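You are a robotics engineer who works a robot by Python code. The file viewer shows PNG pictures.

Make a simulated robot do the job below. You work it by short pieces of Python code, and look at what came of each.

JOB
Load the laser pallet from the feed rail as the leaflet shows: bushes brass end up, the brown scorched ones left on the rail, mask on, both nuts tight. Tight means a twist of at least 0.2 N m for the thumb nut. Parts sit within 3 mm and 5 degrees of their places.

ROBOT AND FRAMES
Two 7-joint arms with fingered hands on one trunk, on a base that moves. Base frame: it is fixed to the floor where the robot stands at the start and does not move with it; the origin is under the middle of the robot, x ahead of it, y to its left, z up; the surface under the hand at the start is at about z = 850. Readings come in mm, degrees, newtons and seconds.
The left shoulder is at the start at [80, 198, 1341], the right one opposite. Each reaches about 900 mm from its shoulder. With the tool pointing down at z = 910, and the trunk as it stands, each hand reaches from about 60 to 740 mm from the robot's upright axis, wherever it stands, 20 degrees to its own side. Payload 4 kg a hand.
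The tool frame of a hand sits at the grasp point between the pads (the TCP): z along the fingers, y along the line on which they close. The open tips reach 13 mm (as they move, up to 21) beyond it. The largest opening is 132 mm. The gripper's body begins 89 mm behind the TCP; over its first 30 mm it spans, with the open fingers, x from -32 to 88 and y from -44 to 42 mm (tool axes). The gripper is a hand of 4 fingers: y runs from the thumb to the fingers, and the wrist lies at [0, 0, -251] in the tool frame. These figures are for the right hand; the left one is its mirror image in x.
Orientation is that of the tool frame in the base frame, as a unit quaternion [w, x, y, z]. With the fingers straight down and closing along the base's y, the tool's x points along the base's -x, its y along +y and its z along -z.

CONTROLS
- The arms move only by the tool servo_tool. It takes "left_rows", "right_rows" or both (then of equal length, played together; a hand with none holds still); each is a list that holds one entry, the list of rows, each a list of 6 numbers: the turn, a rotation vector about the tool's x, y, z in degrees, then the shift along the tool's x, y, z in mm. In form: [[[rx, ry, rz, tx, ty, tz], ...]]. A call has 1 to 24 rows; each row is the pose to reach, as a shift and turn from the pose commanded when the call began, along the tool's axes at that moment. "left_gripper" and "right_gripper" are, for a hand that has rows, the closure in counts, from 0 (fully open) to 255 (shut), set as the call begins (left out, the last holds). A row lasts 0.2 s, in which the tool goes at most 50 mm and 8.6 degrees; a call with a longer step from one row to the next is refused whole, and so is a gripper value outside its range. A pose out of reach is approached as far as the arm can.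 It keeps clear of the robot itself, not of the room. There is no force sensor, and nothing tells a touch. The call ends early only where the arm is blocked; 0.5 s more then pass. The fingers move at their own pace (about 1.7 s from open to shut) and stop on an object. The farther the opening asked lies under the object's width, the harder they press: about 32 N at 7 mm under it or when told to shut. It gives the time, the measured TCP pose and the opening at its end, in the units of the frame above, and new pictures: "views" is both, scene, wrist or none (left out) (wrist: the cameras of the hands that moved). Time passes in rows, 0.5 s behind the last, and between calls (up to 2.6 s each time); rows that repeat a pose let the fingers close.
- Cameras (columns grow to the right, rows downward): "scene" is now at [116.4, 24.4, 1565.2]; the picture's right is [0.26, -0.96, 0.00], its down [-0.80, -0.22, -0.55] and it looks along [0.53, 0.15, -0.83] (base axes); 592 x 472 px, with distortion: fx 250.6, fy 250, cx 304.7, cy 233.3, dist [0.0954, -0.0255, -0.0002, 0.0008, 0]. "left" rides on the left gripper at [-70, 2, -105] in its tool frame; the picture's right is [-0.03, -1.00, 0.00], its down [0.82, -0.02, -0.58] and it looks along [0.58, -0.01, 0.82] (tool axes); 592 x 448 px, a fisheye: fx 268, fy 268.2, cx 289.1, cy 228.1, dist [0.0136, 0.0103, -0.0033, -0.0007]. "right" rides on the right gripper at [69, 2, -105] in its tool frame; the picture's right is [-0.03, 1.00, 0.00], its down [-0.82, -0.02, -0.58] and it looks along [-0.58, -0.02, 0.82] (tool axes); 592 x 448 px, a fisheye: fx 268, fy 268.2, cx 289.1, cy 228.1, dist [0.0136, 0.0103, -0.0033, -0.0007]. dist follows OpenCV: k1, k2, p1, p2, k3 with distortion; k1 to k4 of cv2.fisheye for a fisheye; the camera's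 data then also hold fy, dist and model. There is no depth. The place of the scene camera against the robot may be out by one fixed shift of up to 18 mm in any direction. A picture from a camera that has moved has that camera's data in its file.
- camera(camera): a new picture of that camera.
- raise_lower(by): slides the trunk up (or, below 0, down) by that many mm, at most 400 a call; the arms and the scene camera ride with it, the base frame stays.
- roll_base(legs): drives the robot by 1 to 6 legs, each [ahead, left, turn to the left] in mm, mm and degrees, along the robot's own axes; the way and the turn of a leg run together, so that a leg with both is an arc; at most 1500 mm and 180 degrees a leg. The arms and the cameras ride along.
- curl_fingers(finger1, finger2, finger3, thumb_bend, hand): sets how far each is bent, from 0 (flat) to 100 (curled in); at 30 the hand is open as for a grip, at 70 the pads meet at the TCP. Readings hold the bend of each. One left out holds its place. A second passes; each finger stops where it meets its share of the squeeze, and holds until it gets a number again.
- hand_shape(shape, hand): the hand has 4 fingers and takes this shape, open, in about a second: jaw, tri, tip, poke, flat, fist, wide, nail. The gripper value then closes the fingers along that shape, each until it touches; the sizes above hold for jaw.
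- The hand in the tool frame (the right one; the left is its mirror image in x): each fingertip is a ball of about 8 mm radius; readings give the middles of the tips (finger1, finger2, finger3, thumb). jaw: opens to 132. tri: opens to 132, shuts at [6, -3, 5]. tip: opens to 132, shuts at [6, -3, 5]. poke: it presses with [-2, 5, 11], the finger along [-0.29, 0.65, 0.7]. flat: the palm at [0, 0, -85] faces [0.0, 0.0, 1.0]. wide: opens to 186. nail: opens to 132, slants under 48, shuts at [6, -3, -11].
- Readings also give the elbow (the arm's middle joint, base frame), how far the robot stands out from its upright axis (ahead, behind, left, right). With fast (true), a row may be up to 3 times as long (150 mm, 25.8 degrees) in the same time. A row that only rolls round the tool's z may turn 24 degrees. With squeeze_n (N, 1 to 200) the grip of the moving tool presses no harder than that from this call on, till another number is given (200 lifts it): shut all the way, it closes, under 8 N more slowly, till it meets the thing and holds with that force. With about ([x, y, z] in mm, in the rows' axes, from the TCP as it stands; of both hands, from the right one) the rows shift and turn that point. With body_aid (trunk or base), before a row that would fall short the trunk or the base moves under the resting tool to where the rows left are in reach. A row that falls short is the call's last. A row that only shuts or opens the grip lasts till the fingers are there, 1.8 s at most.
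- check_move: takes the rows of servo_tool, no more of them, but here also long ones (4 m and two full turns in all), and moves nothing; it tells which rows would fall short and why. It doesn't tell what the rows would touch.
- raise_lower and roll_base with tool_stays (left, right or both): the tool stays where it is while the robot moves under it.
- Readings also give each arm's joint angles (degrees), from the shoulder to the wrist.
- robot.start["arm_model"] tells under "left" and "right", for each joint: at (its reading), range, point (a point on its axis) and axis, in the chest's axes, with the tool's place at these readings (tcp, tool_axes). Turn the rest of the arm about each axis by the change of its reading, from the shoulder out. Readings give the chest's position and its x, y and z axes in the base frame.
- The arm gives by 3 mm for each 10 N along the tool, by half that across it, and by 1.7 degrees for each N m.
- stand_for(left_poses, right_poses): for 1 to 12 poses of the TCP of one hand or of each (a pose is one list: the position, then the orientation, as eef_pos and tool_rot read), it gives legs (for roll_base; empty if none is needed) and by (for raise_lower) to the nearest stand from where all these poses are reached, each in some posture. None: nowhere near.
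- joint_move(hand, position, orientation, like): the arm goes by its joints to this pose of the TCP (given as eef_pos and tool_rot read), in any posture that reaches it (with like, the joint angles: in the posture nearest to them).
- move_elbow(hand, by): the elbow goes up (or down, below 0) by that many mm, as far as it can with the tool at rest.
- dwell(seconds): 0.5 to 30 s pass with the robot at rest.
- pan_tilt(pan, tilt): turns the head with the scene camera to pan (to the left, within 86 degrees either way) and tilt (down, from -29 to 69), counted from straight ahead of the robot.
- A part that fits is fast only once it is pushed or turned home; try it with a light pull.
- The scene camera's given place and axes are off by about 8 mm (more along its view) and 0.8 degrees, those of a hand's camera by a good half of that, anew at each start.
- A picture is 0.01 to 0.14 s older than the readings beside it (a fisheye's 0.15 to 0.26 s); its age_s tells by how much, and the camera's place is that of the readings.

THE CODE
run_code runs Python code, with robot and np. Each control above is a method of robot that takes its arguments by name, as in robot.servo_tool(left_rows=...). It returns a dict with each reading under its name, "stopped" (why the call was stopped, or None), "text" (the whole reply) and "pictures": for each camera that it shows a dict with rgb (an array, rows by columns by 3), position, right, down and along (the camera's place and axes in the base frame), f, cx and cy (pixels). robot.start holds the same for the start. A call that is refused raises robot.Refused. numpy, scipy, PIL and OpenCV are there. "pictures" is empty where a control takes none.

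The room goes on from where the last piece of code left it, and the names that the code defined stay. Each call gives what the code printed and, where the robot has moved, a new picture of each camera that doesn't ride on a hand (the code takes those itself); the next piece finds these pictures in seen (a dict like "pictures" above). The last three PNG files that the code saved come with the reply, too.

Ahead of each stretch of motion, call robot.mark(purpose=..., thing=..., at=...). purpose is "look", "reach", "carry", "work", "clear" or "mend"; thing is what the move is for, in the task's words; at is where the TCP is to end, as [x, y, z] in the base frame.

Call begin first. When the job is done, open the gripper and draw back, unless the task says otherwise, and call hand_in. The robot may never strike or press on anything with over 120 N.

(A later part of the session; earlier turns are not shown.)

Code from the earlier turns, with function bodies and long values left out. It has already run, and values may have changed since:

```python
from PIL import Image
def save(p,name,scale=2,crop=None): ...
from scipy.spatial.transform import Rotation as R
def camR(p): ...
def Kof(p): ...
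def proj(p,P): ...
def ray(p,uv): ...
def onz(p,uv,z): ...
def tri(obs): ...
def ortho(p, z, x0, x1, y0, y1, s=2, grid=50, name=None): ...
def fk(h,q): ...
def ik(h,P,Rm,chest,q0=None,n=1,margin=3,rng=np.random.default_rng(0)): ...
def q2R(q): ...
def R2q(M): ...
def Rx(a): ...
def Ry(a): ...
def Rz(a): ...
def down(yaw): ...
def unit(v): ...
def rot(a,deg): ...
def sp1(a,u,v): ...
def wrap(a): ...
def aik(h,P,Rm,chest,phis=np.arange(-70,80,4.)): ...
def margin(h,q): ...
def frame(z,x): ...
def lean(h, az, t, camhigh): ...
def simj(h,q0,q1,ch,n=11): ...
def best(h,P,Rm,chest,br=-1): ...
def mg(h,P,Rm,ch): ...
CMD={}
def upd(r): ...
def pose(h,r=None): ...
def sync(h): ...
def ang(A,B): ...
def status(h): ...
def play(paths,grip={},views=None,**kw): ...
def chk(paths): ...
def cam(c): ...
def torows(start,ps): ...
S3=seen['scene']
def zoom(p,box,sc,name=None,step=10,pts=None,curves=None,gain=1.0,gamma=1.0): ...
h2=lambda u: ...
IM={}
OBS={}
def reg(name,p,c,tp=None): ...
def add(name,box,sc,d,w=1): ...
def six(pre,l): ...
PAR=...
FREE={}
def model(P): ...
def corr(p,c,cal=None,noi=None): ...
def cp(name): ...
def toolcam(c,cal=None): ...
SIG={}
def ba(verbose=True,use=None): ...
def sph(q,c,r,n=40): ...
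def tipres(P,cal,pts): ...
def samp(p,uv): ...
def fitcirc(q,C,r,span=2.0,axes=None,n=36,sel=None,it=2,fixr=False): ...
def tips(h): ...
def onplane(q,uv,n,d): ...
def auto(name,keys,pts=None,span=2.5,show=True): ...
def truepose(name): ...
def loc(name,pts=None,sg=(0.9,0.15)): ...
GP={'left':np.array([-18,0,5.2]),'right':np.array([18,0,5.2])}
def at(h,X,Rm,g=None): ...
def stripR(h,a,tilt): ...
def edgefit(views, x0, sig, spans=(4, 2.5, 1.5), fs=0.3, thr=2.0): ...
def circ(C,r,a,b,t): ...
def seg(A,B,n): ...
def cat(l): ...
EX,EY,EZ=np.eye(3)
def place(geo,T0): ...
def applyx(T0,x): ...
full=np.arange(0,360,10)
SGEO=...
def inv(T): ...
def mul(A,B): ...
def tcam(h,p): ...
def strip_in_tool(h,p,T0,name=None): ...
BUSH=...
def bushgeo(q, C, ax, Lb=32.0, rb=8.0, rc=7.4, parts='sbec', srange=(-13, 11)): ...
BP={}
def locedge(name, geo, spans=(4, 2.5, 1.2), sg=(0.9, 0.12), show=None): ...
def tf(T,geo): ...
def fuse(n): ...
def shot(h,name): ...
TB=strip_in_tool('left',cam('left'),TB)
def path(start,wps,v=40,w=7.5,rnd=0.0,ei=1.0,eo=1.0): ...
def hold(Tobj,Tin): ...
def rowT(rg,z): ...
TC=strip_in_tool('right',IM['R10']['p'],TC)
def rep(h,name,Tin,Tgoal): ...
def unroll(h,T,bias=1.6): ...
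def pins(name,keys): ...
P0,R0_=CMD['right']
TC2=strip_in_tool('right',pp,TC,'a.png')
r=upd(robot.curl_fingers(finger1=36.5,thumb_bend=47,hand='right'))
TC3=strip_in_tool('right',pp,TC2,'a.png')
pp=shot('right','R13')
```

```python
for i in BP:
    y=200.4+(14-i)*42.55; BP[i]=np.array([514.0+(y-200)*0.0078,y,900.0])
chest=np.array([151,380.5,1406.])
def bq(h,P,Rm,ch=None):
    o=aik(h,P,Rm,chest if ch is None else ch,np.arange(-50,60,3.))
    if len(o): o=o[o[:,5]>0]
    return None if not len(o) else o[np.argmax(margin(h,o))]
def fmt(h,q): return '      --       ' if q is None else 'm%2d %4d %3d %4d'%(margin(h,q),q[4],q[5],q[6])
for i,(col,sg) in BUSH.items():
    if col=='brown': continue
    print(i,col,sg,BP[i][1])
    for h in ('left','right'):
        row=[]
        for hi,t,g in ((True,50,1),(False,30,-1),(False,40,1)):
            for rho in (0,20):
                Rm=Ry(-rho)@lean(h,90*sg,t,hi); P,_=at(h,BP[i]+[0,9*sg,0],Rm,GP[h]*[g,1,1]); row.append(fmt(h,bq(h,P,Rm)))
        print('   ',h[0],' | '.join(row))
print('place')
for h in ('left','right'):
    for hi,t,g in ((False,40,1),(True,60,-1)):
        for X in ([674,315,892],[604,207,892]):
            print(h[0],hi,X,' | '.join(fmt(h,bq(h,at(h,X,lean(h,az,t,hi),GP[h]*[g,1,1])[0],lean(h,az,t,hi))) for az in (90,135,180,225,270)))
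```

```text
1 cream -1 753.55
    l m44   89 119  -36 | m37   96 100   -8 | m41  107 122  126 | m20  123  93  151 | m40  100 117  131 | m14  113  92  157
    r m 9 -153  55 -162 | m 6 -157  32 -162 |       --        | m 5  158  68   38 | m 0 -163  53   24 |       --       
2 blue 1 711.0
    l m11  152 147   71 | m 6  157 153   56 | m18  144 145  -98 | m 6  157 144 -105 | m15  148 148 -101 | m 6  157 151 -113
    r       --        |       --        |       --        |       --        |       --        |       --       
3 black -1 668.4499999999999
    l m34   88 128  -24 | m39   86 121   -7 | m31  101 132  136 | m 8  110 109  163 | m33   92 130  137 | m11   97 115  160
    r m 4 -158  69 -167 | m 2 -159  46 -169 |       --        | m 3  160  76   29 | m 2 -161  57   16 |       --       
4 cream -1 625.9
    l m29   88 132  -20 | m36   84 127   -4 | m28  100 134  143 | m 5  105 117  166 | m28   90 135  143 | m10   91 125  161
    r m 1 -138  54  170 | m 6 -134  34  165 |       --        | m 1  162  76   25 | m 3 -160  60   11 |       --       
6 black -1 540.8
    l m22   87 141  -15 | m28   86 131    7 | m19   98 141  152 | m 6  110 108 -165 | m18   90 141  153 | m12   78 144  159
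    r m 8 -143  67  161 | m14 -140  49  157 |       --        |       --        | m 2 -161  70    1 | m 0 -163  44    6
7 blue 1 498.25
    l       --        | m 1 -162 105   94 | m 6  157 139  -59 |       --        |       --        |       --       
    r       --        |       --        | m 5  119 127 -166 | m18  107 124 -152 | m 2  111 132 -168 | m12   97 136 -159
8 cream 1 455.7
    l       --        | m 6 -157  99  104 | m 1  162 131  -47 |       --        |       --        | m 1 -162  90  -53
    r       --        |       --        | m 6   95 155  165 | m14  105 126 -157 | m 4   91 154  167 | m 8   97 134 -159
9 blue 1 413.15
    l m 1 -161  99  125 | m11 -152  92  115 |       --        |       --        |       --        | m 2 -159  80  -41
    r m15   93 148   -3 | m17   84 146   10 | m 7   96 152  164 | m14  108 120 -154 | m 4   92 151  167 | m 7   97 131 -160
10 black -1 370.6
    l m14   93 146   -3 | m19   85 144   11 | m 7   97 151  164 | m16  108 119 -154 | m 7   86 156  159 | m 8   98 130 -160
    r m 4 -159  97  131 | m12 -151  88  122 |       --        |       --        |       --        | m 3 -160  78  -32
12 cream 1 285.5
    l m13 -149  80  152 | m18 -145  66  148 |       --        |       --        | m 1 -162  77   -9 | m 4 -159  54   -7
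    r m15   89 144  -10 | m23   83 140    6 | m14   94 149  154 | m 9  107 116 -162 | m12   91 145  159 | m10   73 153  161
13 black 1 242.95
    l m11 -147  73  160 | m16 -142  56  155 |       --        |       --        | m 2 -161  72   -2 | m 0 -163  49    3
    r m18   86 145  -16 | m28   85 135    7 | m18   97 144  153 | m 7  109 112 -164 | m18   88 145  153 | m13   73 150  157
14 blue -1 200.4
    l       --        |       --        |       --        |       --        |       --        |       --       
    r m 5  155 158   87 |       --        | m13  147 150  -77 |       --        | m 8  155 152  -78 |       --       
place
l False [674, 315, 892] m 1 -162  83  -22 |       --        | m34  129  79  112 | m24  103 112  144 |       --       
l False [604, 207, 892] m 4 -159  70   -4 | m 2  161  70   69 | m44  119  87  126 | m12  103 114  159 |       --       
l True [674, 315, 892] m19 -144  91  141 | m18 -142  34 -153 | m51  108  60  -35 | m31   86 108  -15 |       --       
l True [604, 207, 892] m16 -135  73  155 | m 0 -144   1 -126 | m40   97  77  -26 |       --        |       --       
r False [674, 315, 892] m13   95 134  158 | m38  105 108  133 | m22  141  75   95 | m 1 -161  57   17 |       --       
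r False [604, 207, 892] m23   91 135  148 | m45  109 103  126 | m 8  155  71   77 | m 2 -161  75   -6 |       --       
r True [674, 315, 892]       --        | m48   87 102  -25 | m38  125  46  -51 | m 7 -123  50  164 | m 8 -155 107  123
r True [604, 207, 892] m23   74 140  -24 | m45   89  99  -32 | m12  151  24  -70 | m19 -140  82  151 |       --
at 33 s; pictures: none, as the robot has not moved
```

```python
def m2(h,X,Rm,ch):
    v=[]
    for dz in (0,35):
        q=bq(h,at(h,np.array(X)+[0,0,dz],Rm)[0],Rm,ch); v.append(-1 if q is None else int(margin(h,q)))
    return min(v)
print('R7 R8 R9 R13 | L1 L6 L10 | R14 L14| place L180 x2, L225 x2, R135 x2, R180 x2')
for x in (70,110,150):
    for y in (380,440,490):
        for z in (1340,1406):
            ch=np.array([x,y,z]); o=[]
            for h,i in (('right',7),('right',8),('right',9),('right',13),('left',1),('left',6),('left',10),('right',14),('left',14)):
                sg=BUSH[i][1]; o.append(m2(h,BP[i]+[0,9*sg,0],lean(h,90*sg,50,True),ch))
            for h,az,Xs in (('left',180,([674,207,890],[604,315,890])),('left',225,([639,207,890],[604,315,890])),('right',135,([674,207,890],[604,315,890])),('right',180,([674,207,890],[604,315,890]))):
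                for X in Xs: o.append(m2(h,X,lean(h,az,40,False),ch))
            print(x,y,z,o)
zoom(S3,(0,60,270,350),4,'a.png',20)
```

```text
R7 R8 R9 R13 | L1 L6 L10 | R14 L14| place L180 x2, L225 x2, R135 x2, R180 x2
70 380 1340 [-1, -1, -1, 12, 37, 13, 6, 3, -1, 36, 36, -1, 39, 50, 42, 11, 25]
70 380 1406 [-1, -1, -1, 19, 46, 22, -1, -1, -1, 34, 33, -1, 24, 43, 39, 6, 21]
70 440 1340 [-1, 4, 2, 17, 29, 7, -1, 4, -1, 31, 40, -1, 30, 46, 45, 5, 18]
70 440 1406 [-1, -1, 16, 26, 39, 19, -1, 1, -1, -1, 36, -1, 12, 42, 41, -1, 13]
70 490 1340 [5, 3, 6, 19, 23, 6, -1, 7, -1, -1, 41, -1, 15, 41, 50, 0, 13]
70 490 1406 [-1, 16, 15, 30, 34, 16, -1, 6, -1, -1, 38, -1, -1, 38, 44, -1, 6]
110 380 1340 [-1, -1, -1, 6, 34, 9, -1, 5, -1, 38, 39, 18, 38, 52, 39, 11, 28]
110 380 1406 [-1, -1, -1, 18, 42, 20, 12, 1, -1, 36, 36, -1, 27, 45, 37, 6, 24]
110 440 1340 [3, -1, -1, 10, 26, 5, -1, 7, -1, 40, 42, -1, 34, 48, 42, 5, 20]
110 440 1406 [-1, -1, 11, 22, 36, 14, -1, 7, -1, 27, 39, -1, 18, 43, 41, -1, 15]
110 490 1340 [-1, -1, 3, 14, 19, -1, -1, 5, -1, 29, 44, -1, 22, 42, 45, 0, 13]
110 490 1406 [12, 12, 11, 27, 30, 12, -1, 8, -1, -1, 41, -1, -1, 38, 45, -1, 7]
150 380 1340 [-1, -1, -1, 1, 31, 3, -1, 5, -1, 42, 44, 25, 32, 48, 35, 13, 31]
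150 380 1406 [-1, -1, 8, 13, 38, 17, 7, 5, -1, 39, 39, 3, 30, 44, 40, 7, 27]
150 440 1340 [-1, -1, -1, 5, 23, 0, -1, 3, -1, 43, 47, -1, 32, 49, 39, 6, 21]
150 440 1406 [-1, 8, 6, 17, 31, 11, -1, 9, -1, 38, 42, -1, 21, 44, 42, -1, 17]
150 490 1340 [-1, -1, -1, 10, 14, -1, -1, 1, -1, 35, 48, -1, 29, 44, 40, 0, 13]
150 490 1406 [7, 7, 11, 22, 26, 9, -1, 10, -1, 19, 44, -1, 9, 39, 45, -1, 8]
at 33 s; pictures: a.png
```

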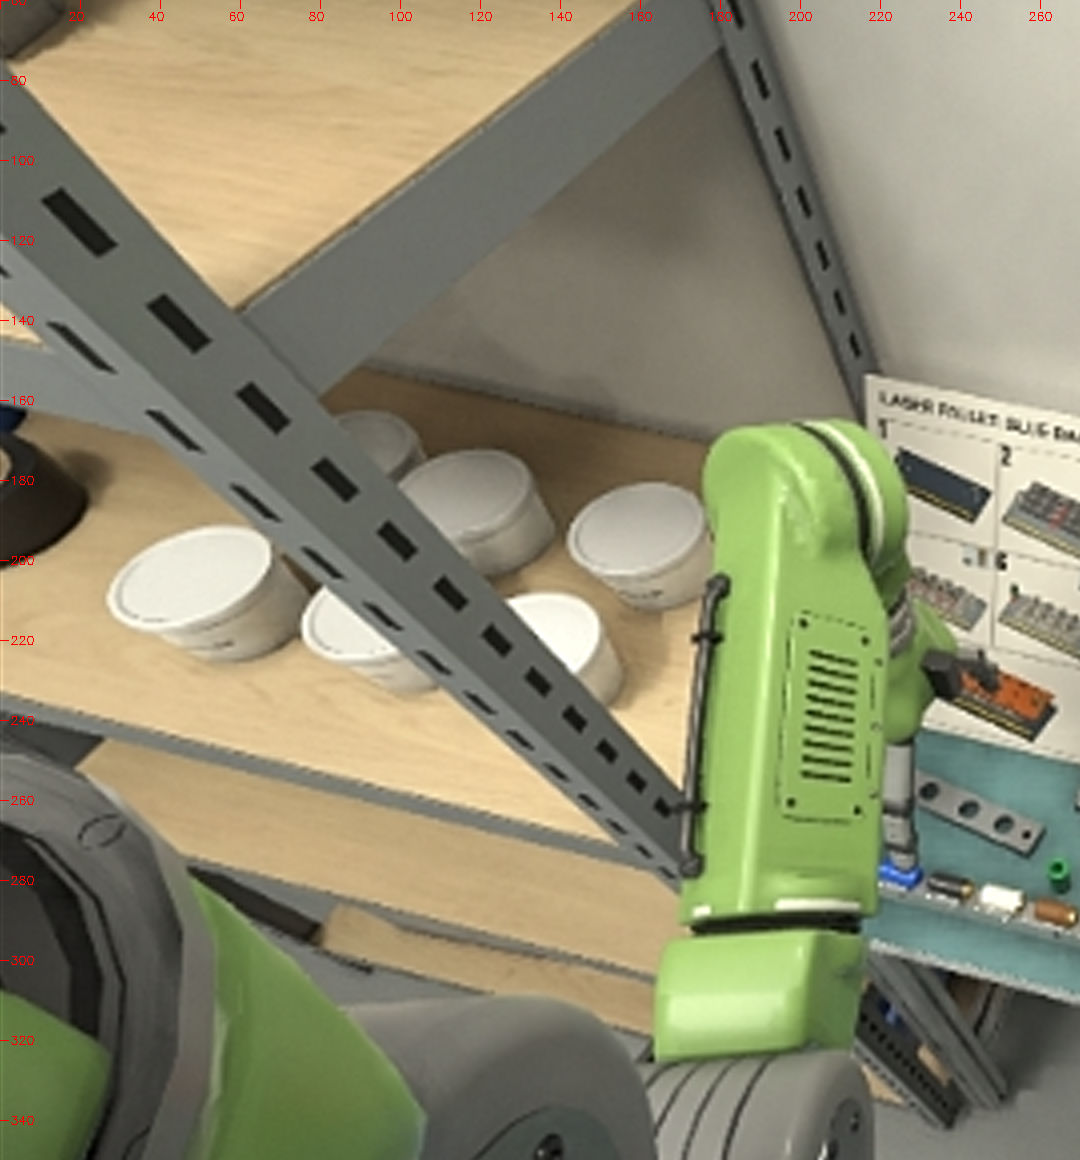

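```python
P0,R0_=CMD['right']
p=path(CMD['right'],[(P0+[0.2,2.7,1],R0_,3),(P0+[0.2,2.7,12],R0_,7),(P0+[0,2.7,45],R0_,20)],rnd=0.3,eo=2)
r=play({'right':p}); print(tips('right'))
pp=shot('right','R14'); pins('R14',['pRF','pRM','pLF','pLM']); loc('R14',sg=(2,.15))
def strip_world(name,T0,geo=None,out=None):
    q=cp(name); geo=geo or SGEO
    x,info=edgefit([(q,place(geo,T0))],np.zeros(6),[2,2,3,2,.3,2],spans=(4,2,1.2)); print('strip offset from its place',x.round(2).tolist(),info)
    if out: zoom(q,(60,0,530,300),3.2,out,20,pts=proj(q,place(geo,T0)(x)[0]),gamma=0.8)
    return x
strip_world('R14',rowT(1,874.5),out='a.png')
```

```text
right t 34.9 P [693.3 254.8 918.3] err [ 0.3  1.9 -1.6] rot err [ 0.1 -0.1  0.4] gap 95.6 q [ -9.    3.8  44.7  51.6 136.3 124.6  55.6] stopped None
[[ 18.3  64.2   4.6]
 [-18.2   5.   -5.4]
 [-17.8  -5.7  -6.7]
 [ 17.8 -45.9   5.1]]
pRF [-0.2, 0.7] 1.66 0.05 ; pRM [-0.1, 0.8] 1.68 0.09 ; pLF [-0.6, 1.8] 1.69 0.07 ; pLM [-0.3, 2.0] 1.79 0.05 ; 
loc R14 [0.28, -1.35, -1.19, -0.03, -0.01, -0.11] rms 0.06
strip offset from its place [0.32, 0.4, 1.29, -0.07, 1.21, 0.18] {'n': 206, 'N': 210, 'med': 0.17, 'inl': 0.97, 'sd': [0.04, 0.04, 0.11, 0.11, 0.22, 0.04]}
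at 35 s; pictures: scene, a.png
```

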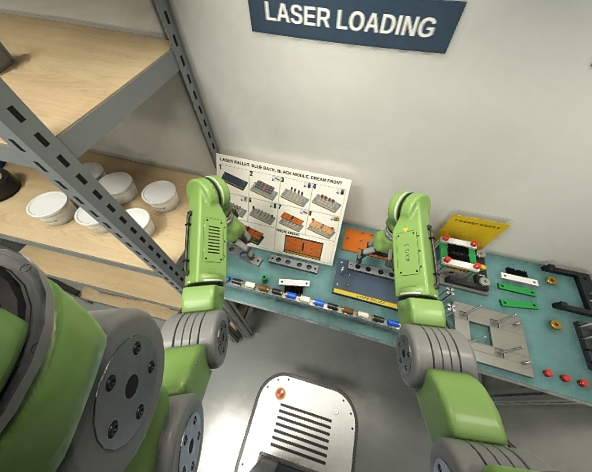

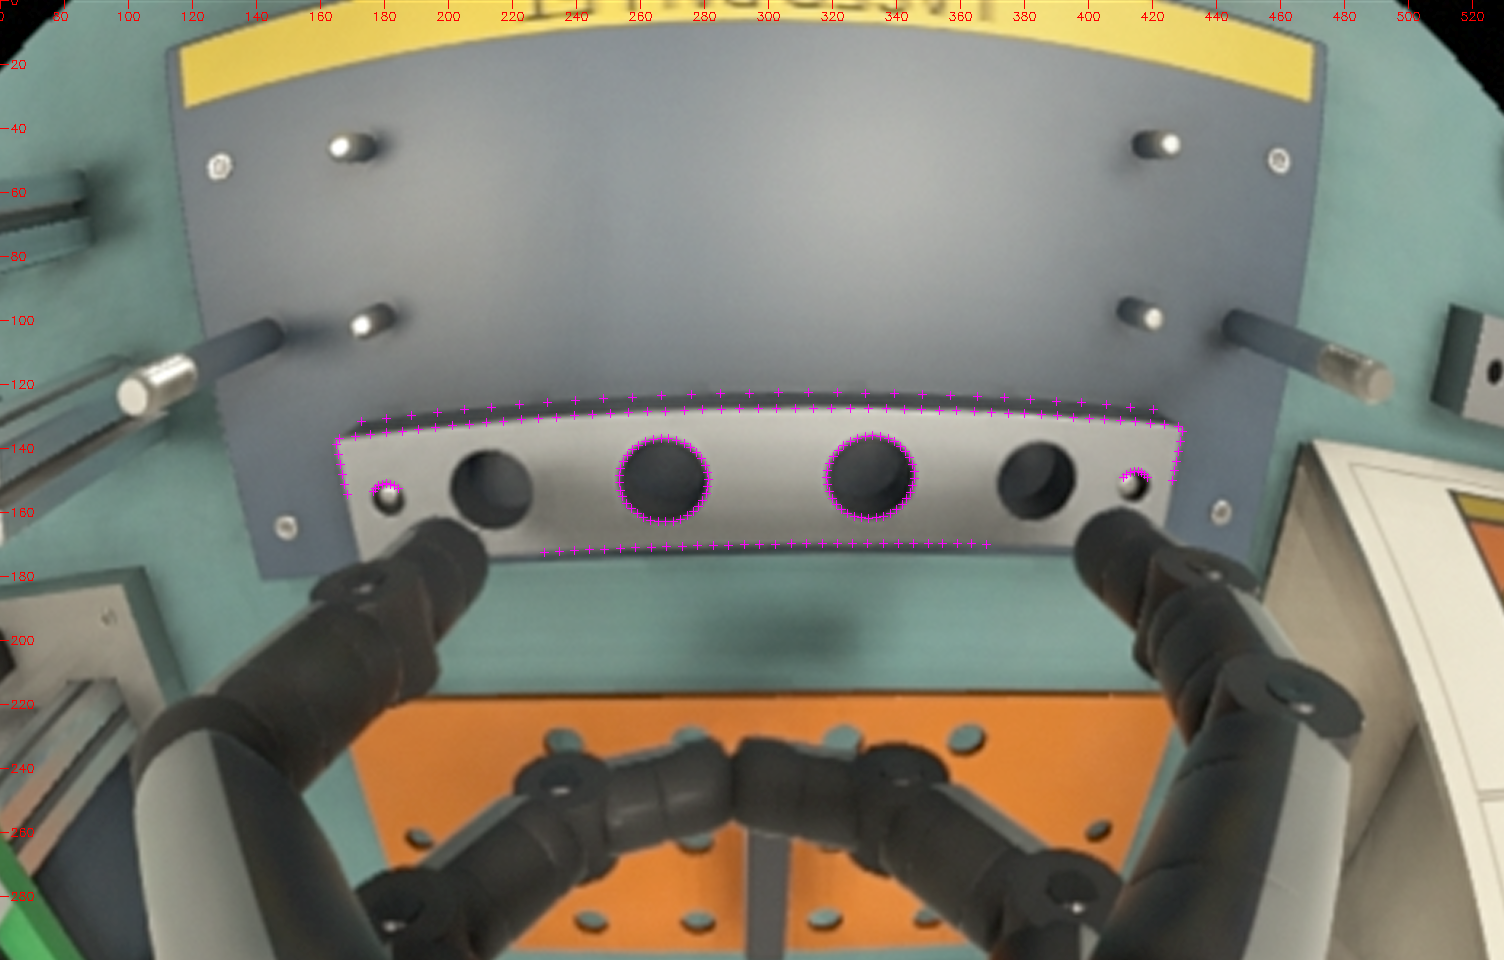

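```python
q=cp('R14'); M=model(PAR)
for i in range(1,5): 
    C,r_,e=fitcirc(q,M['hB%d'%i]*[1,1,0]+[0,0,874.5],8.6,1.5); print(i,C,round(2*r_,2),e.round(2))
print([M['hB%d'%i] for i in (1,4)])
a=zoom(q,(170,145,192,167),30,None,5,pts=proj(q,[M['pRB']])); b=zoom(q,(403,141,425,163),30,None,5,pts=proj(q,[M['pLB']]))
Image.fromarray(np.hstack([a,b])).save('a.png')
```

```text
1 [674.5 206.6 874.5] 17.17 0.05
2 [674.7 241.  874.5] 17.19 0.06
3 [674.8 281.3 874.5] 17.22 0.05
4 [675.  315.7 874.5] 17.08 0.11
[array([673.6, 206.7, 868. ]), array([674.4, 314.7, 868. ])]
at 35 s; pictures: a.png
```

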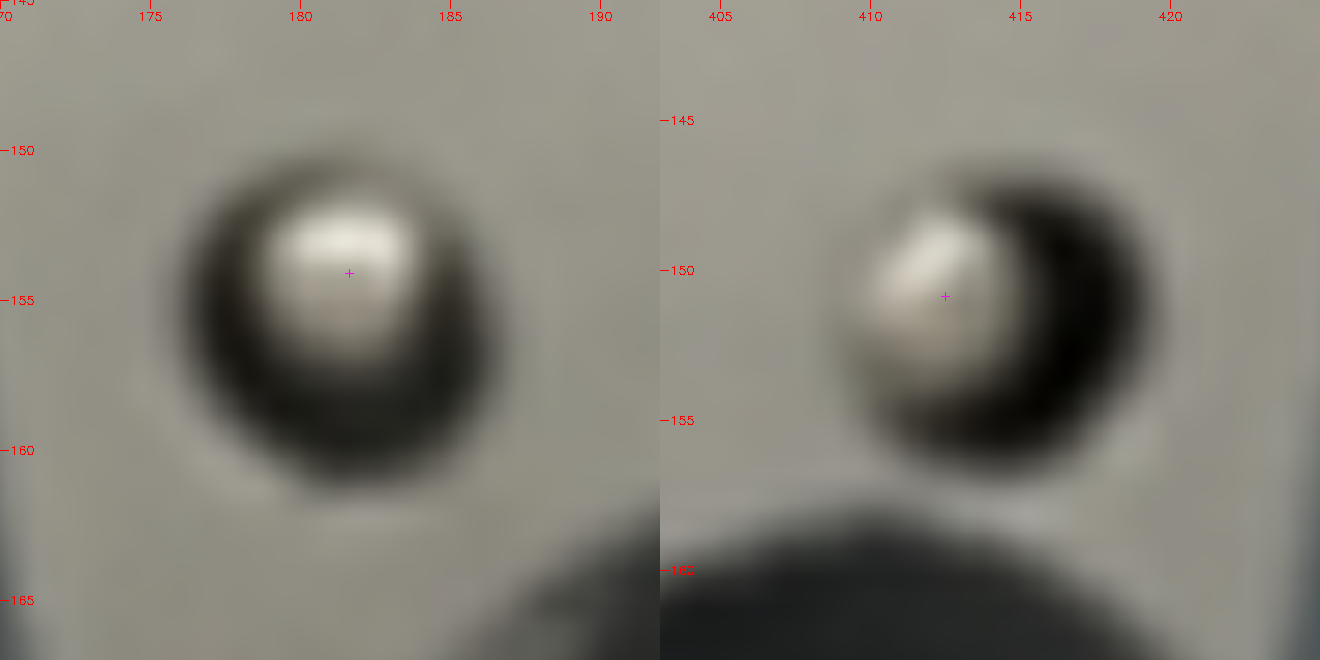

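```python
ZS=875.7
CMD['right']=truepose('R14')
TB=strip_in_tool('left',cam('left'),TB); TBu=unroll('left',TB)
sync('left'); P0,R0_=CMD['right']
goal=hold(rowT(0,896),TBu)
pl=path(CMD['left'],[(np.array([612,600,950]),R.from_matrix([CMD['left'][1],goal[1]]).mean().as_matrix(),36),(np.array([640,330,946]),goal[1],36),(goal[0]+[0,6,40],goal[1],25),(goal[0]+[0,0,8],goal[1],18),goal+(10,)],rnd=0.8,eo=2.5)
pr=path(CMD['right'],[(P0+[-10,-15,50],R0_,30),(np.array([600,120,995]),down(-40),40),(np.array([530,50,995]),lean('right',-90,15,True),40)],rnd=1.2)
n=max(len(pl),len(pr)); ext=lambda p:p+[p[-1]]*(n-len(p))
print(n,[int(np.linalg.norm(a[0]-b[0])) for a,b in zip(ext(pl),ext(pr))]); chk({'left':pl,'right':pr})
print(np.array([mul(a,TBu)[0] for a in pl]))
```

```text
strip in tool [-18.41, 12.46, 2.83] d [-0.02, 0.01, -0.0, 0.05, 0.08, 0.0] {'n': 205, 'N': 210, 'med': 0.21, 'inl': 0.86, 'sd': [0.04, 0.03, 0.08, 0.08, 0.17, 0.04]}
18 [445, 421, 401, 385, 370, 356, 343, 327, 308, 286, 266, 254, 249, 253, 266, 272, 273, 274]
left 18 left hand would fall short: row 13, 14, 15, 16, 17, 18 (row 13: the arm would meet the other arm; short by 25.0 mm and 0.0 degrees; the last pose is in reach with the trunk moved by -350.0 mm; with body_aid the robot looks for a place from which the rows are in reach)
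left fingertips at the last pose, as now bent (base frame): [[638.0, 210.0, 896.0], [674.0, 267.0, 906.0], [674.0, 279.0, 906.0], [639.0, 311.0, 894.0]]
right 16 every row is in reach
right fingertips at the last pose, as now bent (base frame): [[594.0, 70.0, 997.0], [535.0, 33.0, 998.0], [524.0, 33.0, 999.0], [484.0, 71.0, 997.0]]
[[599.2 679.8 938.6]
 [596.7 644.7 941.5]
 [594.3 609.6 944.2]
 [594.7 574.6 945.5]
 [597.9 539.8 945.3]
 [601.6 505.  944.8]
 [605.4 470.2 944.3]
 [609.1 435.4 943.9]
 [612.8 400.6 943.4]
 [616.5 365.9 942.9]
 [620.6 332.1 942.2]
 [626.6 304.1 940.4]
 [634.  281.6 937.3]
 [638.4 267.5 928.3]
 [639.1 262.7 912.9]
 [639.1 261.  900.1]
 [639.1 261.  896.5]
 [639.1 261.  896. ]]
at 35 s; pictures: scene
```

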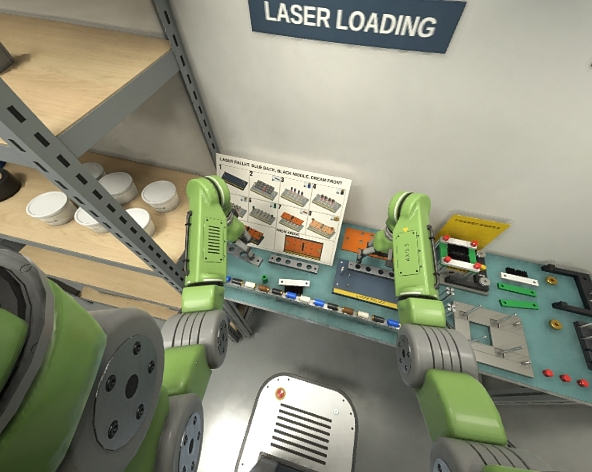

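```python
def chk(paths,quiet=False):
    n=max(len(p) for p in paths.values()); idx=np.unique(np.linspace(0,n-1,min(24,n)).round().astype(int)); a={}
    for h,p in paths.items():
        p=p+[p[-1]]*(n-len(p)); a[h+'_rows']=[torows(CMD[h],[p[i] for i in idx])]
    t=robot.check_move(**a)['text']; ok='fall short' not in t
    if not ok or not quiet: print(n,'rows:',' / '.join(l for l in t.split('\n') if 'fingertips at' not in l))
    return ok
if chk({'left':pl,'right':pr}):
    robot.mark(purpose='carry',thing='nest strip',at=[657,273,880])
    r=play({'left':pl,'right':pr})
    pp=shot('left','L9'); TB=strip_in_tool('left',pp,TB); pins('L9',['pRF','pLF'])
    M=model(PAR); q=cp('L9'); zoom(pp,(20,0,560,300),3,'a.png',20,pts=proj(q,[M[k] for k in M if k[0] in 'pt']+[FREE[k] for k in FREE if k[0] in 'sy']),gamma=0.9)
```

```text
18 rows: every row is in reach
left t 39.7 P [655.7 272.6 899.6] err [-1.7 -0.7 -0.2] rot err [0.2 0.2 0. ] gap 86.7 q [-36.1  20.8  22.8  52.  141.  113.6  88.2] stopped None
right t 39.7 P [529.7  51.6 998. ] err [-0.3  1.6  3. ] rot err [ 0.2 -0.2 -0. ] gap 95.6 q [ 33.  -29.4  71.6  68.8 119.3 165.   77.9] stopped None
strip in tool [-18.16, 12.5, 3.08] d [0.25, 0.04, 0.25, -0.13, -0.43, 0.09] {'n': 202, 'N': 210, 'med': 0.21, 'inl': 0.83, 'sd': [0.04, 0.03, 0.08, 0.08, 0.2, 0.04]}
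pRF [0.6, 0.1] 1.73 0.09 ; pLF [0.4, 1.7] 1.76 0.06 ;
at 40 s; pictures: scene, a.png
```

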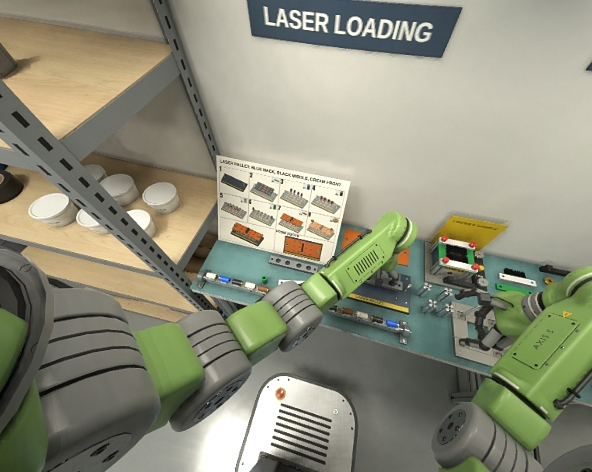

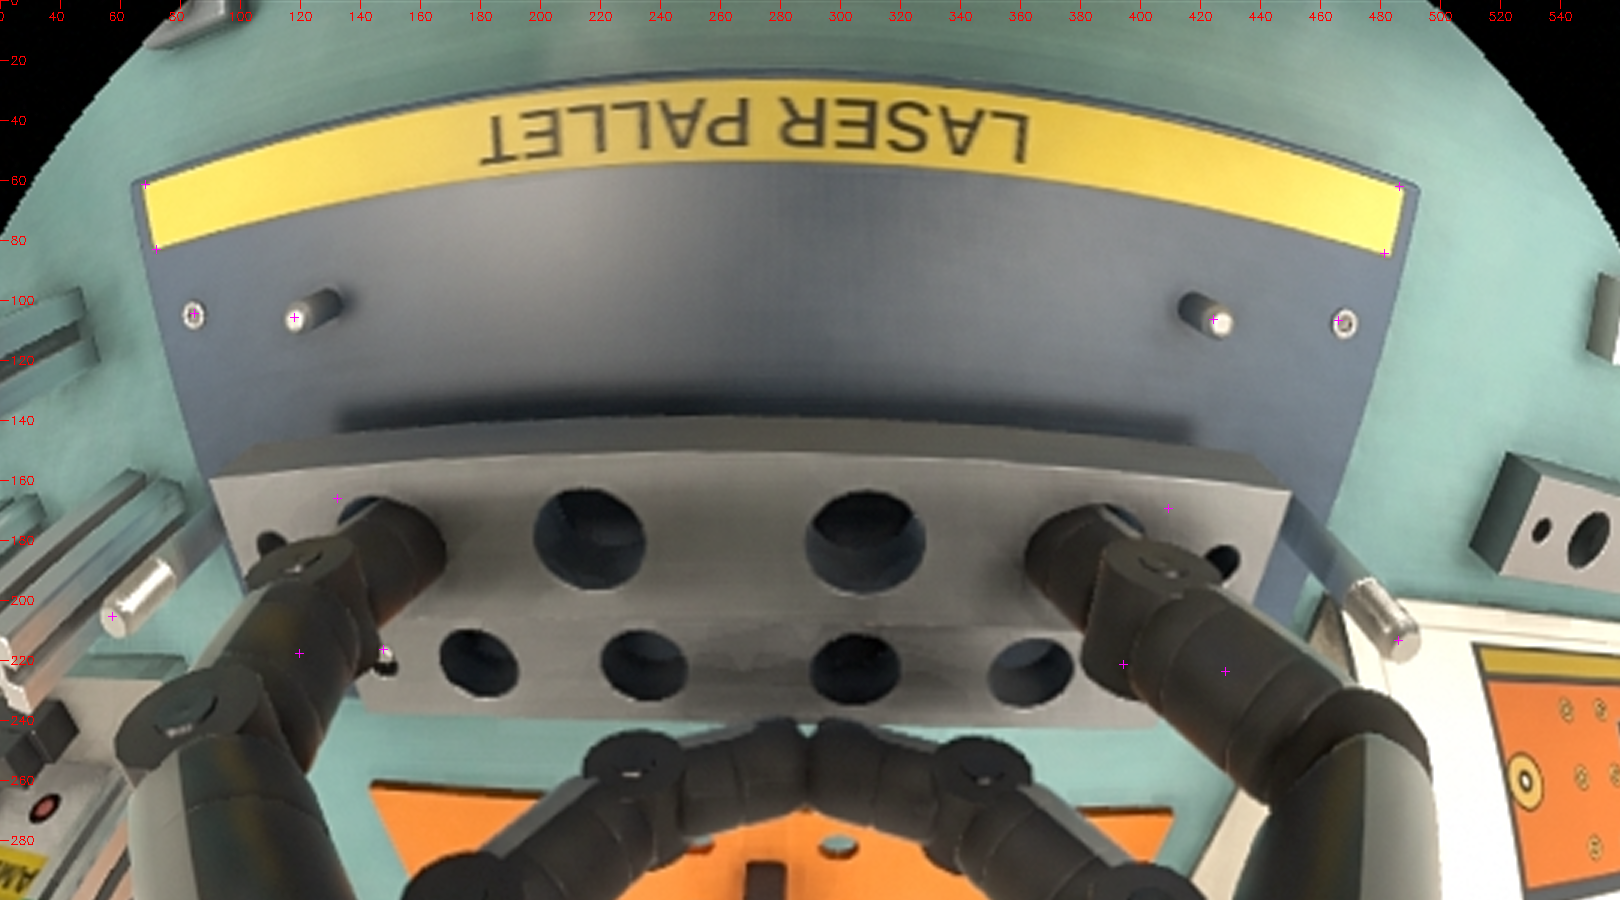

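```python
_model0=model
for k,rg in (('X',1),('Y',0),('Z',-1)):
    T=rowT(rg,0); PAR[k+'x'],PAR[k+'y'],PAR[k+'a']=T[0][0],T[0][1],PAR['Pa']
PAR['zh']=875.7
def model(P):
    o=_model0(P)
    for k in 'XYZ':
        a=np.radians(P[k+'a']); u=np.array([-np.sin(a),np.cos(a),0]); c=np.array([P[k+'x'],P[k+'y'],P['zh']])
        for i,d in enumerate([-P['d3'],-P['d2'],-P['d1'],P['d1'],P['d2'],P['d3']]): o[k+str(i)]=c+u*d
    return o
add('L9',(20,0),3,{'sFR':(194,315),'sFL':(1344,324),'yR0':(144,184),'yR1':(155,250),'yL0':(1404,188),'yL1':(1391,257),'tR':(115,621),'tL':(1405,646)})
loc('L9'); auto('L9',['X1','X2','X3','X4']); auto('R14',['X1','X2','X3','X4'])
add('R14',(60,0),3.2,{'sFR':(219,166),'sFL':(1278,160),'sBR':(286,526),'sBL':(1221,511),'yR0':(180,49),'yR1':(185,108),'yL0':(1313,43),'yL1':(1310,102),'tR':(134,397),'tL':(1378,384)})
for n in ('L9','R14'): SIG[n]=(0.9,0.1)
for n in ('R8','R9','R11','R12','R13'): OBS[n]={}
ba()
TB=strip_in_tool('left',IM['L9']['p'],TB); rep('left','L9',TB,rowT(0,ZS))
```

```text
loc L9 [-0.32, -0.97, -0.88, 0.07, -0.15, 0.02] rms 0.27
X1 [1.22, -0.02] 17.17 0.1 ; X2 [1.1, 0.26] 17.11 0.09 ; X3 [1.17, 0.47] 17.3 0.12 ; X4 [0.82, 0.77] 17.34 0.09 ; 
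X1 [0.49, 0.3] 17.03 0.05 ; X2 [0.39, 0.38] 17.05 0.05 ; X3 [0.21, 0.43] 17.08 0.05 ; X4 [0.11, 0.56] 16.96 0.09 ; 
{'Ax': (638.38, 0.4), 'Ay': (526.46, 0.41), 'Aa': (-0.43, 0.1), 'Bx': (602.03, 0.49), 'By': (714.75, 0.52), 'Ba': (-10.82, 0.11), 'Cx': (536.87, 0.35), 'Cy': (329.17, 0.34), 'Ca': (-0.34, 0.08), 'zs': (862.6, 0.58), 'd1': (19.96, 0.05), 'd2': (53.97, 0.09), 'd3': (76.0, 0.1), 'Px': (639.16, 0.36), 'Py': (261.24, 0.33), 'Pa': (-0.42, 0.07), 'zp': (852.0, 200.0), 'zpin': (874.08, 0.58), 'row': (34.98, 0.08), 'ds': (102.92, 0.18), 'zt': (912.43, 0.57), 'rt': (8.07, 0.21), 'Xx': (674.33, 0.39), 'Xy': (261.43, 0.35), 'Xa': (-0.22, 0.1), 'Yx': (639.06, 200.0), 'Yy': (260.97, 200.0), 'Ya': (-0.45, 200.0), 'Zx': (604.06, 200.0), 'Zy': (261.25, 200.0), 'Za': (-0.45, 200.0), 'zh': (876.77, 0.63)}
left [-0.04, -0.86, 4.53, -0.37, -0.01, -0.02] [0.32, 0.39, 0.36, 0.09, 0.09, 0.07]
right [-2.12, 4.88, -10.87, -0.04, 0.95, 0.29] [0.27, 0.37, 0.4, 0.07, 0.06, 0.06]
R0 rms 0.20 [0.15, 0.39, 0.13, -0.04, -0.05, 0.01] [('tL', [0.9, 0.1])]
R1 rms 0.25 [-1.42, 0.47, 1.1, 0.07, 0.03, -0.01] [('tL', [1.4, 0.7])]
R3 rms 0.18 [0.47, -0.17, -0.69, -0.04, 0.02, 0.06] []
L3 rms 0.12 [0.05, -0.42, 0.32, -0.02, -0.02, 0.03] []
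L6 rms 0.06 [-0.08, 0.37, 0.46, -0.02, 0.01, -0.03] []
R7 rms 0.18 [0.11, 0.19, -0.35, -0.02, 0.02, 0.01] []
R10 rms 0.25 [0.61, 0.43, 0.25, -0.03, 0.03, 0.04] []
R14 rms 0.13 [0.27, -1.03, -0.63, 0.02, -0.14, -0.09] []
L9 rms 0.15 [-0.24, -0.64, -0.82, -0.01, -0.02, 0.0] []
{'sFR': [600.5, 153.7, 863.5], 'sBR': [682.4, 152.9, 863.6], 'sFL': [602.1, 369.9, 862.9], 'sBL': [683.8, 368.9, 863.6], 'br0': [581.4, 466.6, 858.6], 'yL0': [574.1, 376.5, 863.6], 'yL1': [587.3, 376.8, 863.3], 'br1': [566.6, 545.3, 858.8], 'sp1': [559.2, 600.5, 880.7], 'yR0': [572.3, 146.4, 861.9], 'yR1': [585.8, 146.8, 862.9]}
strip in tool [-18.2, 12.52, 3.06] d [-0.03, 0.02, -0.02, 0.04, -0.06, -0.04] {'n': 202, 'N': 210, 'med': 0.21, 'inl': 0.84, 'sd': [0.04, 0.03, 0.08, 0.08, 0.19, 0.04]}
part now [637.3 260.1 895. ] off [-1.83, -1.09, 19.29] rot [0.1, 2.24, -0.02] true-cmd [-1.97, -0.75, -0.81]
at 40 s; pictures: none, as the robot has not moved
```

```python
ZS=876.8; ZP=862.8; ZT=848.7
SGEO=cat([circ(np.array([0,d,0]),8.6,EX,EY,full) for d in (-20,20)]+[seg([-14,-84,0],[-14,84,0],50),seg([14,-45,0],[14,45,0],30),seg([-14,-84,-14],[-14,84,-14],30)]+[circ(np.array([0,d,0]),3.5,EX,EY,np.arange(130,240,15)) for d in (-76.,76.)]+[seg([-13,d,0],[-2,d,0],6) for d in(-85,85)])
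TB=strip_in_tool('left',IM['L9']['p'],TB); rep('left','L9',TB,rowT(0,ZS))
def level(h,name,T):
    # keep the measured place, but take out the roll about the strip's length
    Rm=truepose(name)[1]; e=R.from_matrix(Rm@T[1]@Rz(PAR['Pa']).T).as_rotvec(degrees=True); return (T[0],T[1]@Ry(-e[1]))
TBu=level('left','L9',TB); CMD['left']=truepose('L9')
p=path(CMD['left'],[hold(rowT(0,891),TBu)+(3,),hold(rowT(0,ZS-0.7),TBu)+(5,)],rnd=0.3,eo=2.5)
r=play({'left':p}); print(tips('left'))
pp=shot('left','L10'); TB2=strip_in_tool('left',pp,TB,'a.png'); pins('L10',['pRF','pLF']); loc('L10',sg=(2,.1)); rep('left','L10',TB2,rowT(0,ZS))
```

```text
strip in tool [-17.95, 12.51, 3.3] d [0.24, -0.01, 0.23, -0.18, 1.56, 0.09] {'n': 203, 'N': 210, 'med': 0.2, 'inl': 0.93, 'sd': [0.03, 0.03, 0.06, 0.06, 0.15, 0.03]}
part now [637.6 260.2 894.8] off [-1.58, -1.09, 17.97] rot [-0.09, 0.69, -0.12] true-cmd [-1.97, -0.75, -0.81]
left t 41.5 P [657.8 274.1 881.6] err [0.8 0.5 1.3] rot err [-0.2  0.1 -0. ] gap 86.7 q [-35.8  22.6  19.7  50.1 143.4 109.1  90.3] stopped None
[[-18.   64.9   2.7]
 [ 18.1   6.7  -5.9]
 [ 18.3  -6.5  -4.4]
 [-17.8 -37.4   5.1]]
strip in tool [-18.0, 12.95, 3.22] d [-0.04, 0.43, -0.08, 0.05, -0.64, -0.05] {'n': 209, 'N': 210, 'med': 0.2, 'inl': 0.91, 'sd': [0.03, 0.03, 0.06, 0.06, 0.14, 0.03]}
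pRF [0.3, 0.7] 1.82 0.09 ; pLF [0.2, -0.2] 1.81 0.05 ; 
loc L10 [-0.38, -0.17, 0.65, 0.0, 0.0, -0.01] rms 0.01
part now [640.  261.2 877.6] off [0.87, -0.07, 0.76] rot [-0.06, 1.44, -0.02] true-cmd [0.94, 0.35, 1.32]
at 42 s; pictures: scene, a.png
```

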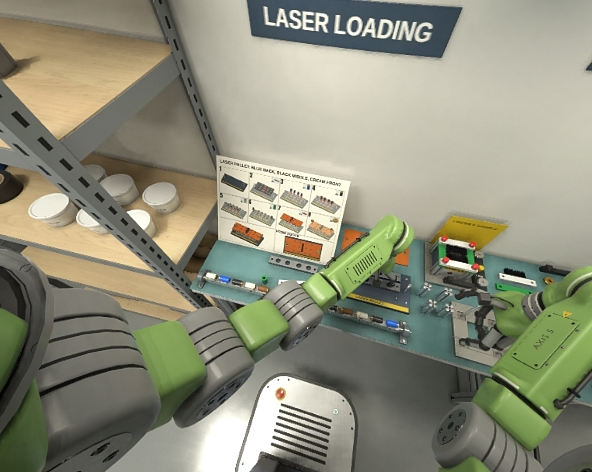

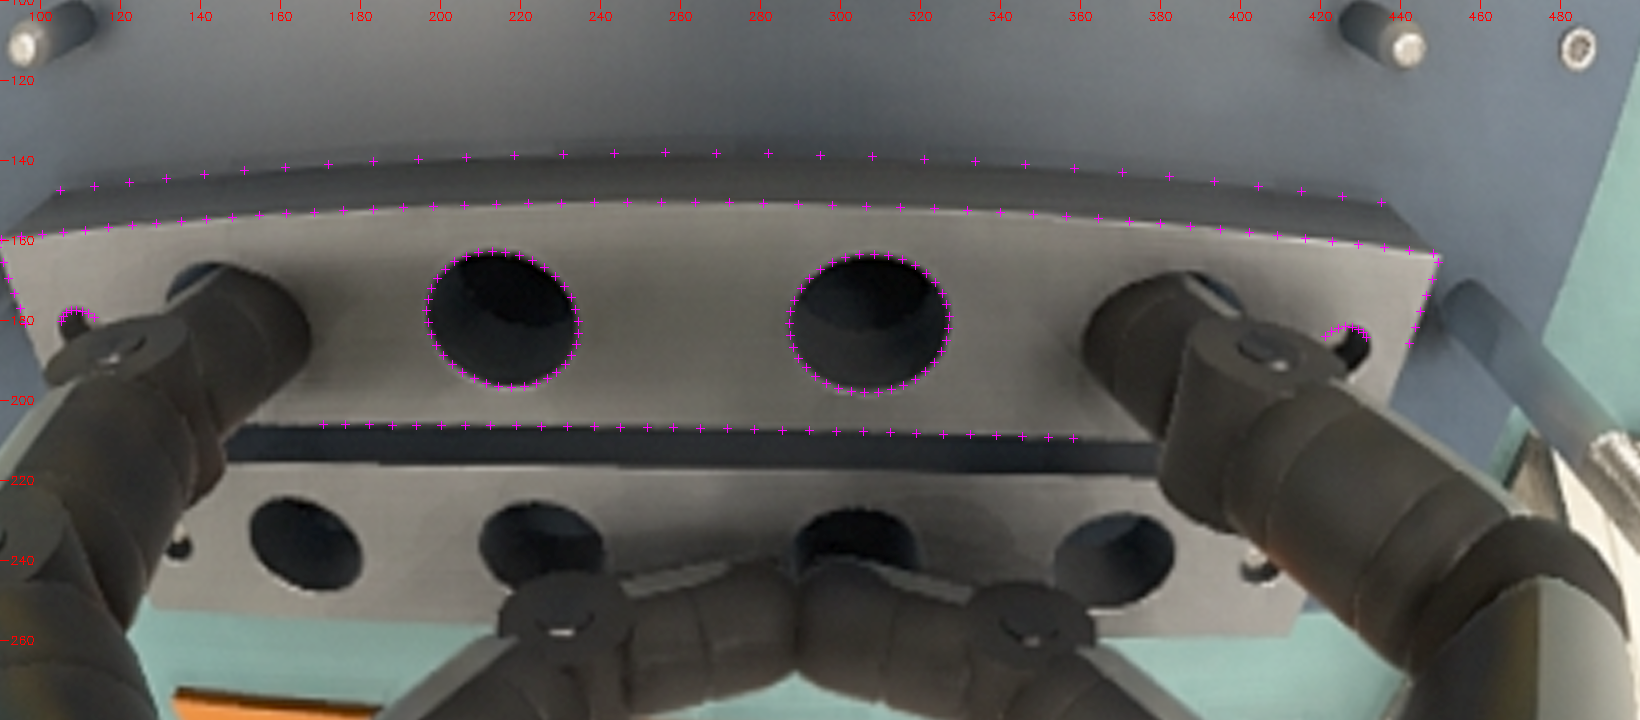

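```python
robot.mark(purpose='clear',thing='nest strip',at=[657,274,930])
r=upd(robot.curl_fingers(finger1=34.8,thumb_bend=49,hand='left')); print(tips('left'),r['left_bend'],r['left_finger_gap']); status('left')
pp=cam('left'); TB3=strip_in_tool('left',pp,TB2)
P0,R0_=CMD['left']
p=path(CMD['left'],[(P0+[0,0,12],R0_,7),(P0+[0,3,52],R0_,22)],rnd=0.3,eo=2)
r=play({'left':p}); print(tips('left'))
pp=shot('left','L11'); pins('L11',['pRF','pLF']); loc('L11',sg=(2,.1)); auto('L11',['Y1','Y2','Y3','Y4','X2','X3'])
strip_world('L11',rowT(0,ZS),out='a.png')
```

```text
[[-18.5  67.8   4.3]
 [ 18.1   6.7  -5.9]
 [ 18.3  -6.5  -4.4]
 [-17.2 -40.3   6.6]] [34.0, 74.0, 74.0, 51.0] 93.6
left t 42.8 P [658.7 274.9 882.4] err [1.7 1.3 2.1] rot err [-0.2  0.1 -0. ] gap 93.6 q [-35.8  22.7  19.8  50.  143.2 109.3  90.2] stopped None
strip in tool [-18.43, 12.04, 5.92] d [-0.43, -0.9, 2.7, -0.12, 1.13, 0.04] {'n': 208, 'N': 210, 'med': 0.2, 'inl': 0.95, 'sd': [0.03, 0.03, 0.07, 0.07, 0.15, 0.04]}
left t 44.3 P [658.6 278.3 934.2] err [1.6 1.7 1.9] rot err [-0.2  0.1 -0. ] gap 94.8 q [-35.5  18.9  27.8  54.2 136.8 121.4  83.1] stopped None
[[-18.   66.9   4.8]
 [ 18.1   6.7  -5.9]
 [ 18.3  -6.5  -4.4]
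 [-17.7 -43.4   5. ]]
pRF [0.3, -0.4] 1.72 0.13 ; pLF [0.2, 0.8] 1.82 0.05 ; 
loc L11 [-0.06, -0.36, -1.22, 0.0, -0.0, -0.02] rms 0.03
Y1 [0.26, -0.17] 17.19 0.1 ; Y2 [0.27, -0.26] 17.01 0.05 ; Y3 [0.32, -0.25] 17.06 0.08 ; Y4 [0.29, -0.29] 17.11 0.06 ; X2 [-0.22, -0.01] 16.99 0.09 ; X3 [-0.17, 0.03] 16.94 0.1 ; 
strip offset from its place [0.58, -0.58, -0.88, -0.33, 0.04, -0.13] {'n': 205, 'N': 210, 'med': 0.19, 'inl': 0.97, 'sd': [0.04, 0.04, 0.1, 0.11, 0.17, 0.04]}
at 44 s; pictures: scene, a.png
```

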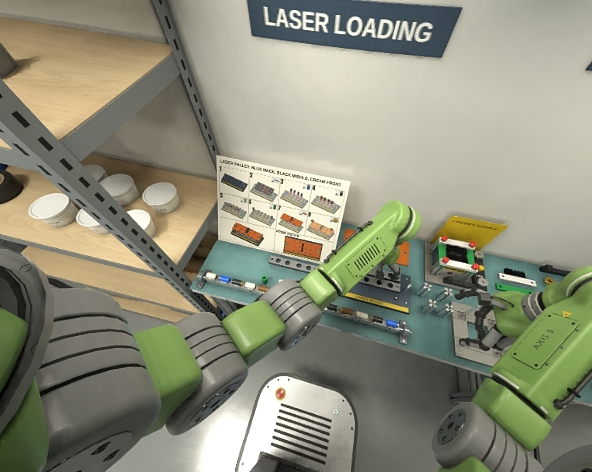

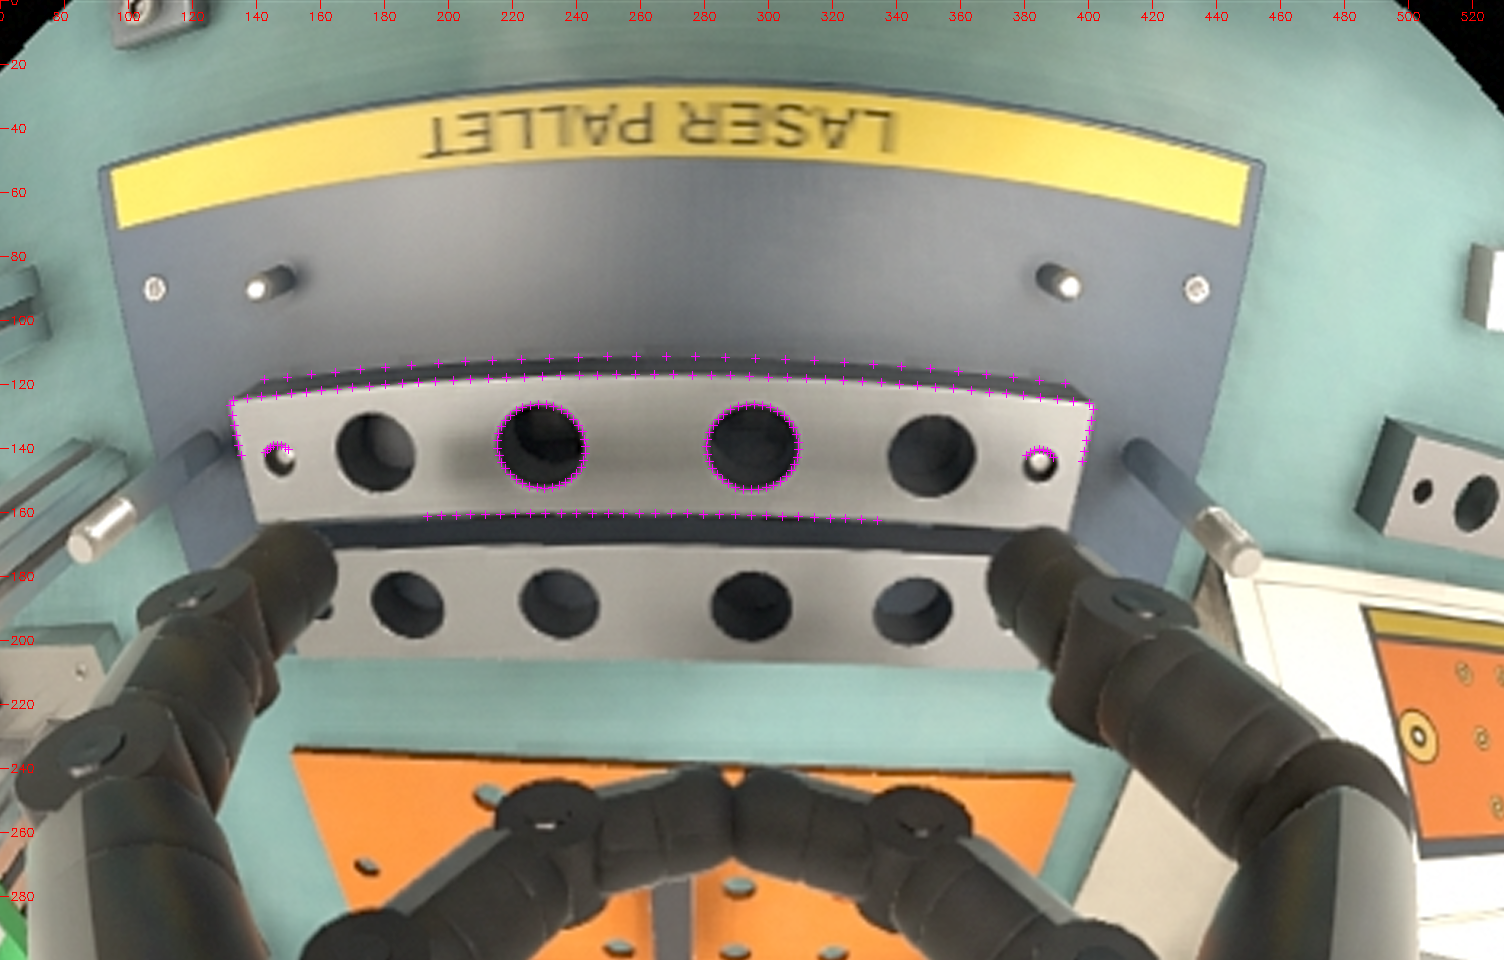

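```python
add('L11',(60,0),3.2,{'sFR':(155,288),'sFL':(1196,289),'yR0':(110,171),'yR1':(119,229),'yL0':(1250,166),'yL1':(1239,227),'tR':(83,547),'tL':(1247,561),'A0':(1423,491),'A1':(1477,503)})
SIG['L11']=(0.9,0.1); OBS['L10']={}; ba(False)
print({k:round(PAR[k],2) for k in PAR})
print(tri([(cp('L3'),h2((945,181))),(cp('L6'),h2((722,661)))]))
print(tri([(cp('L3'),h2((746,637))),(cp('L11'),(60+1418/3.2,736/3.2))]))
def tipfit(h,p,c0,angs=np.arange(0,360,10),out=None):
    q=tcam(h,p); res=[]; allp=[]
    for c in c0:
        c=np.array(c,float); sg=np.sign(c[1])
        def fn(x,c=c,sg=sg):
            C=c+x; d=unit(C-q['position']); L=np.linalg.norm(C-q['position']); a=unit(np.array([0,-sg*0.6,0.8])-d*(d@np.array([0,-sg*0.6,0.8]))); b=np.cross(d,a); r=8.07
            return circ(C-d*r*r/L,np.sqrt(r*r-r**4/L**2),a,b,np.arange(-75,76,7.5))
        x,info=edgefit([(q,fn)],np.zeros(3),[0.15,2,2],spans=(3,2,1.2)); res.append(c+x); allp.append(proj(q,fn(x)[0])); print('tip',(c+x).round(2).tolist(),info)
    if out: zoom(p,(110,130,480,230),4,out,20,pts=np.concatenate(allp),gamma=0.8)
    return np.array(res)
tp=tipfit('left',IM['L11']['p'],[(-18,66.9,4.8),(-18,-43.4,5)],out='a.png')
```

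```text
{'Ax': 638.33, 'Ay': 526.48, 'Aa': -0.45, 'Bx': 602.02, 'By': 714.73, 'Ba': -10.83, 'Cx': 536.87, 'Cy': 329.2, 'Ca': -0.33, 'zs': 862.73, 'd1': 19.96, 'd2': 53.95, 'd3': 76.0, 'Px': 639.17, 'Py': 261.29, 'Pa': -0.42, 'zp': 852.0, 'zpin': 874.23, 'row': 34.97, 'ds': 102.93, 'zt': 912.53, 'rt': 8.06, 'Xx': 674.31, 'Xy': 261.43, 'Xa': -0.23, 'Yx': 639.43, 'Yy': 260.73, 'Ya': -0.52, 'Zx': 604.06, 'Zy': 261.25, 'Za': -0.45, 'zh': 876.97}
(array([707.4, 752.2, 917.5]), [array([0., 0.]), array([ 0., -0.])])
(array([690.3, 451. , 895.9]), [array([-0.2, -0.1]), array([-0. ,  0.3])])
tip [-18.02, 67.18, 6.13] {'n': 18, 'N': 21, 'med': 0.27, 'inl': 1.0, 'sd': [0.15, 0.22, 0.42]}
tip [-18.04, -43.4, 6.29] {'n': 18, 'N': 21, 'med': 0.18, 'inl': 0.78, 'sd': [0.15, 0.14, 0.42]}
at 44 s; pictures: a.png
```

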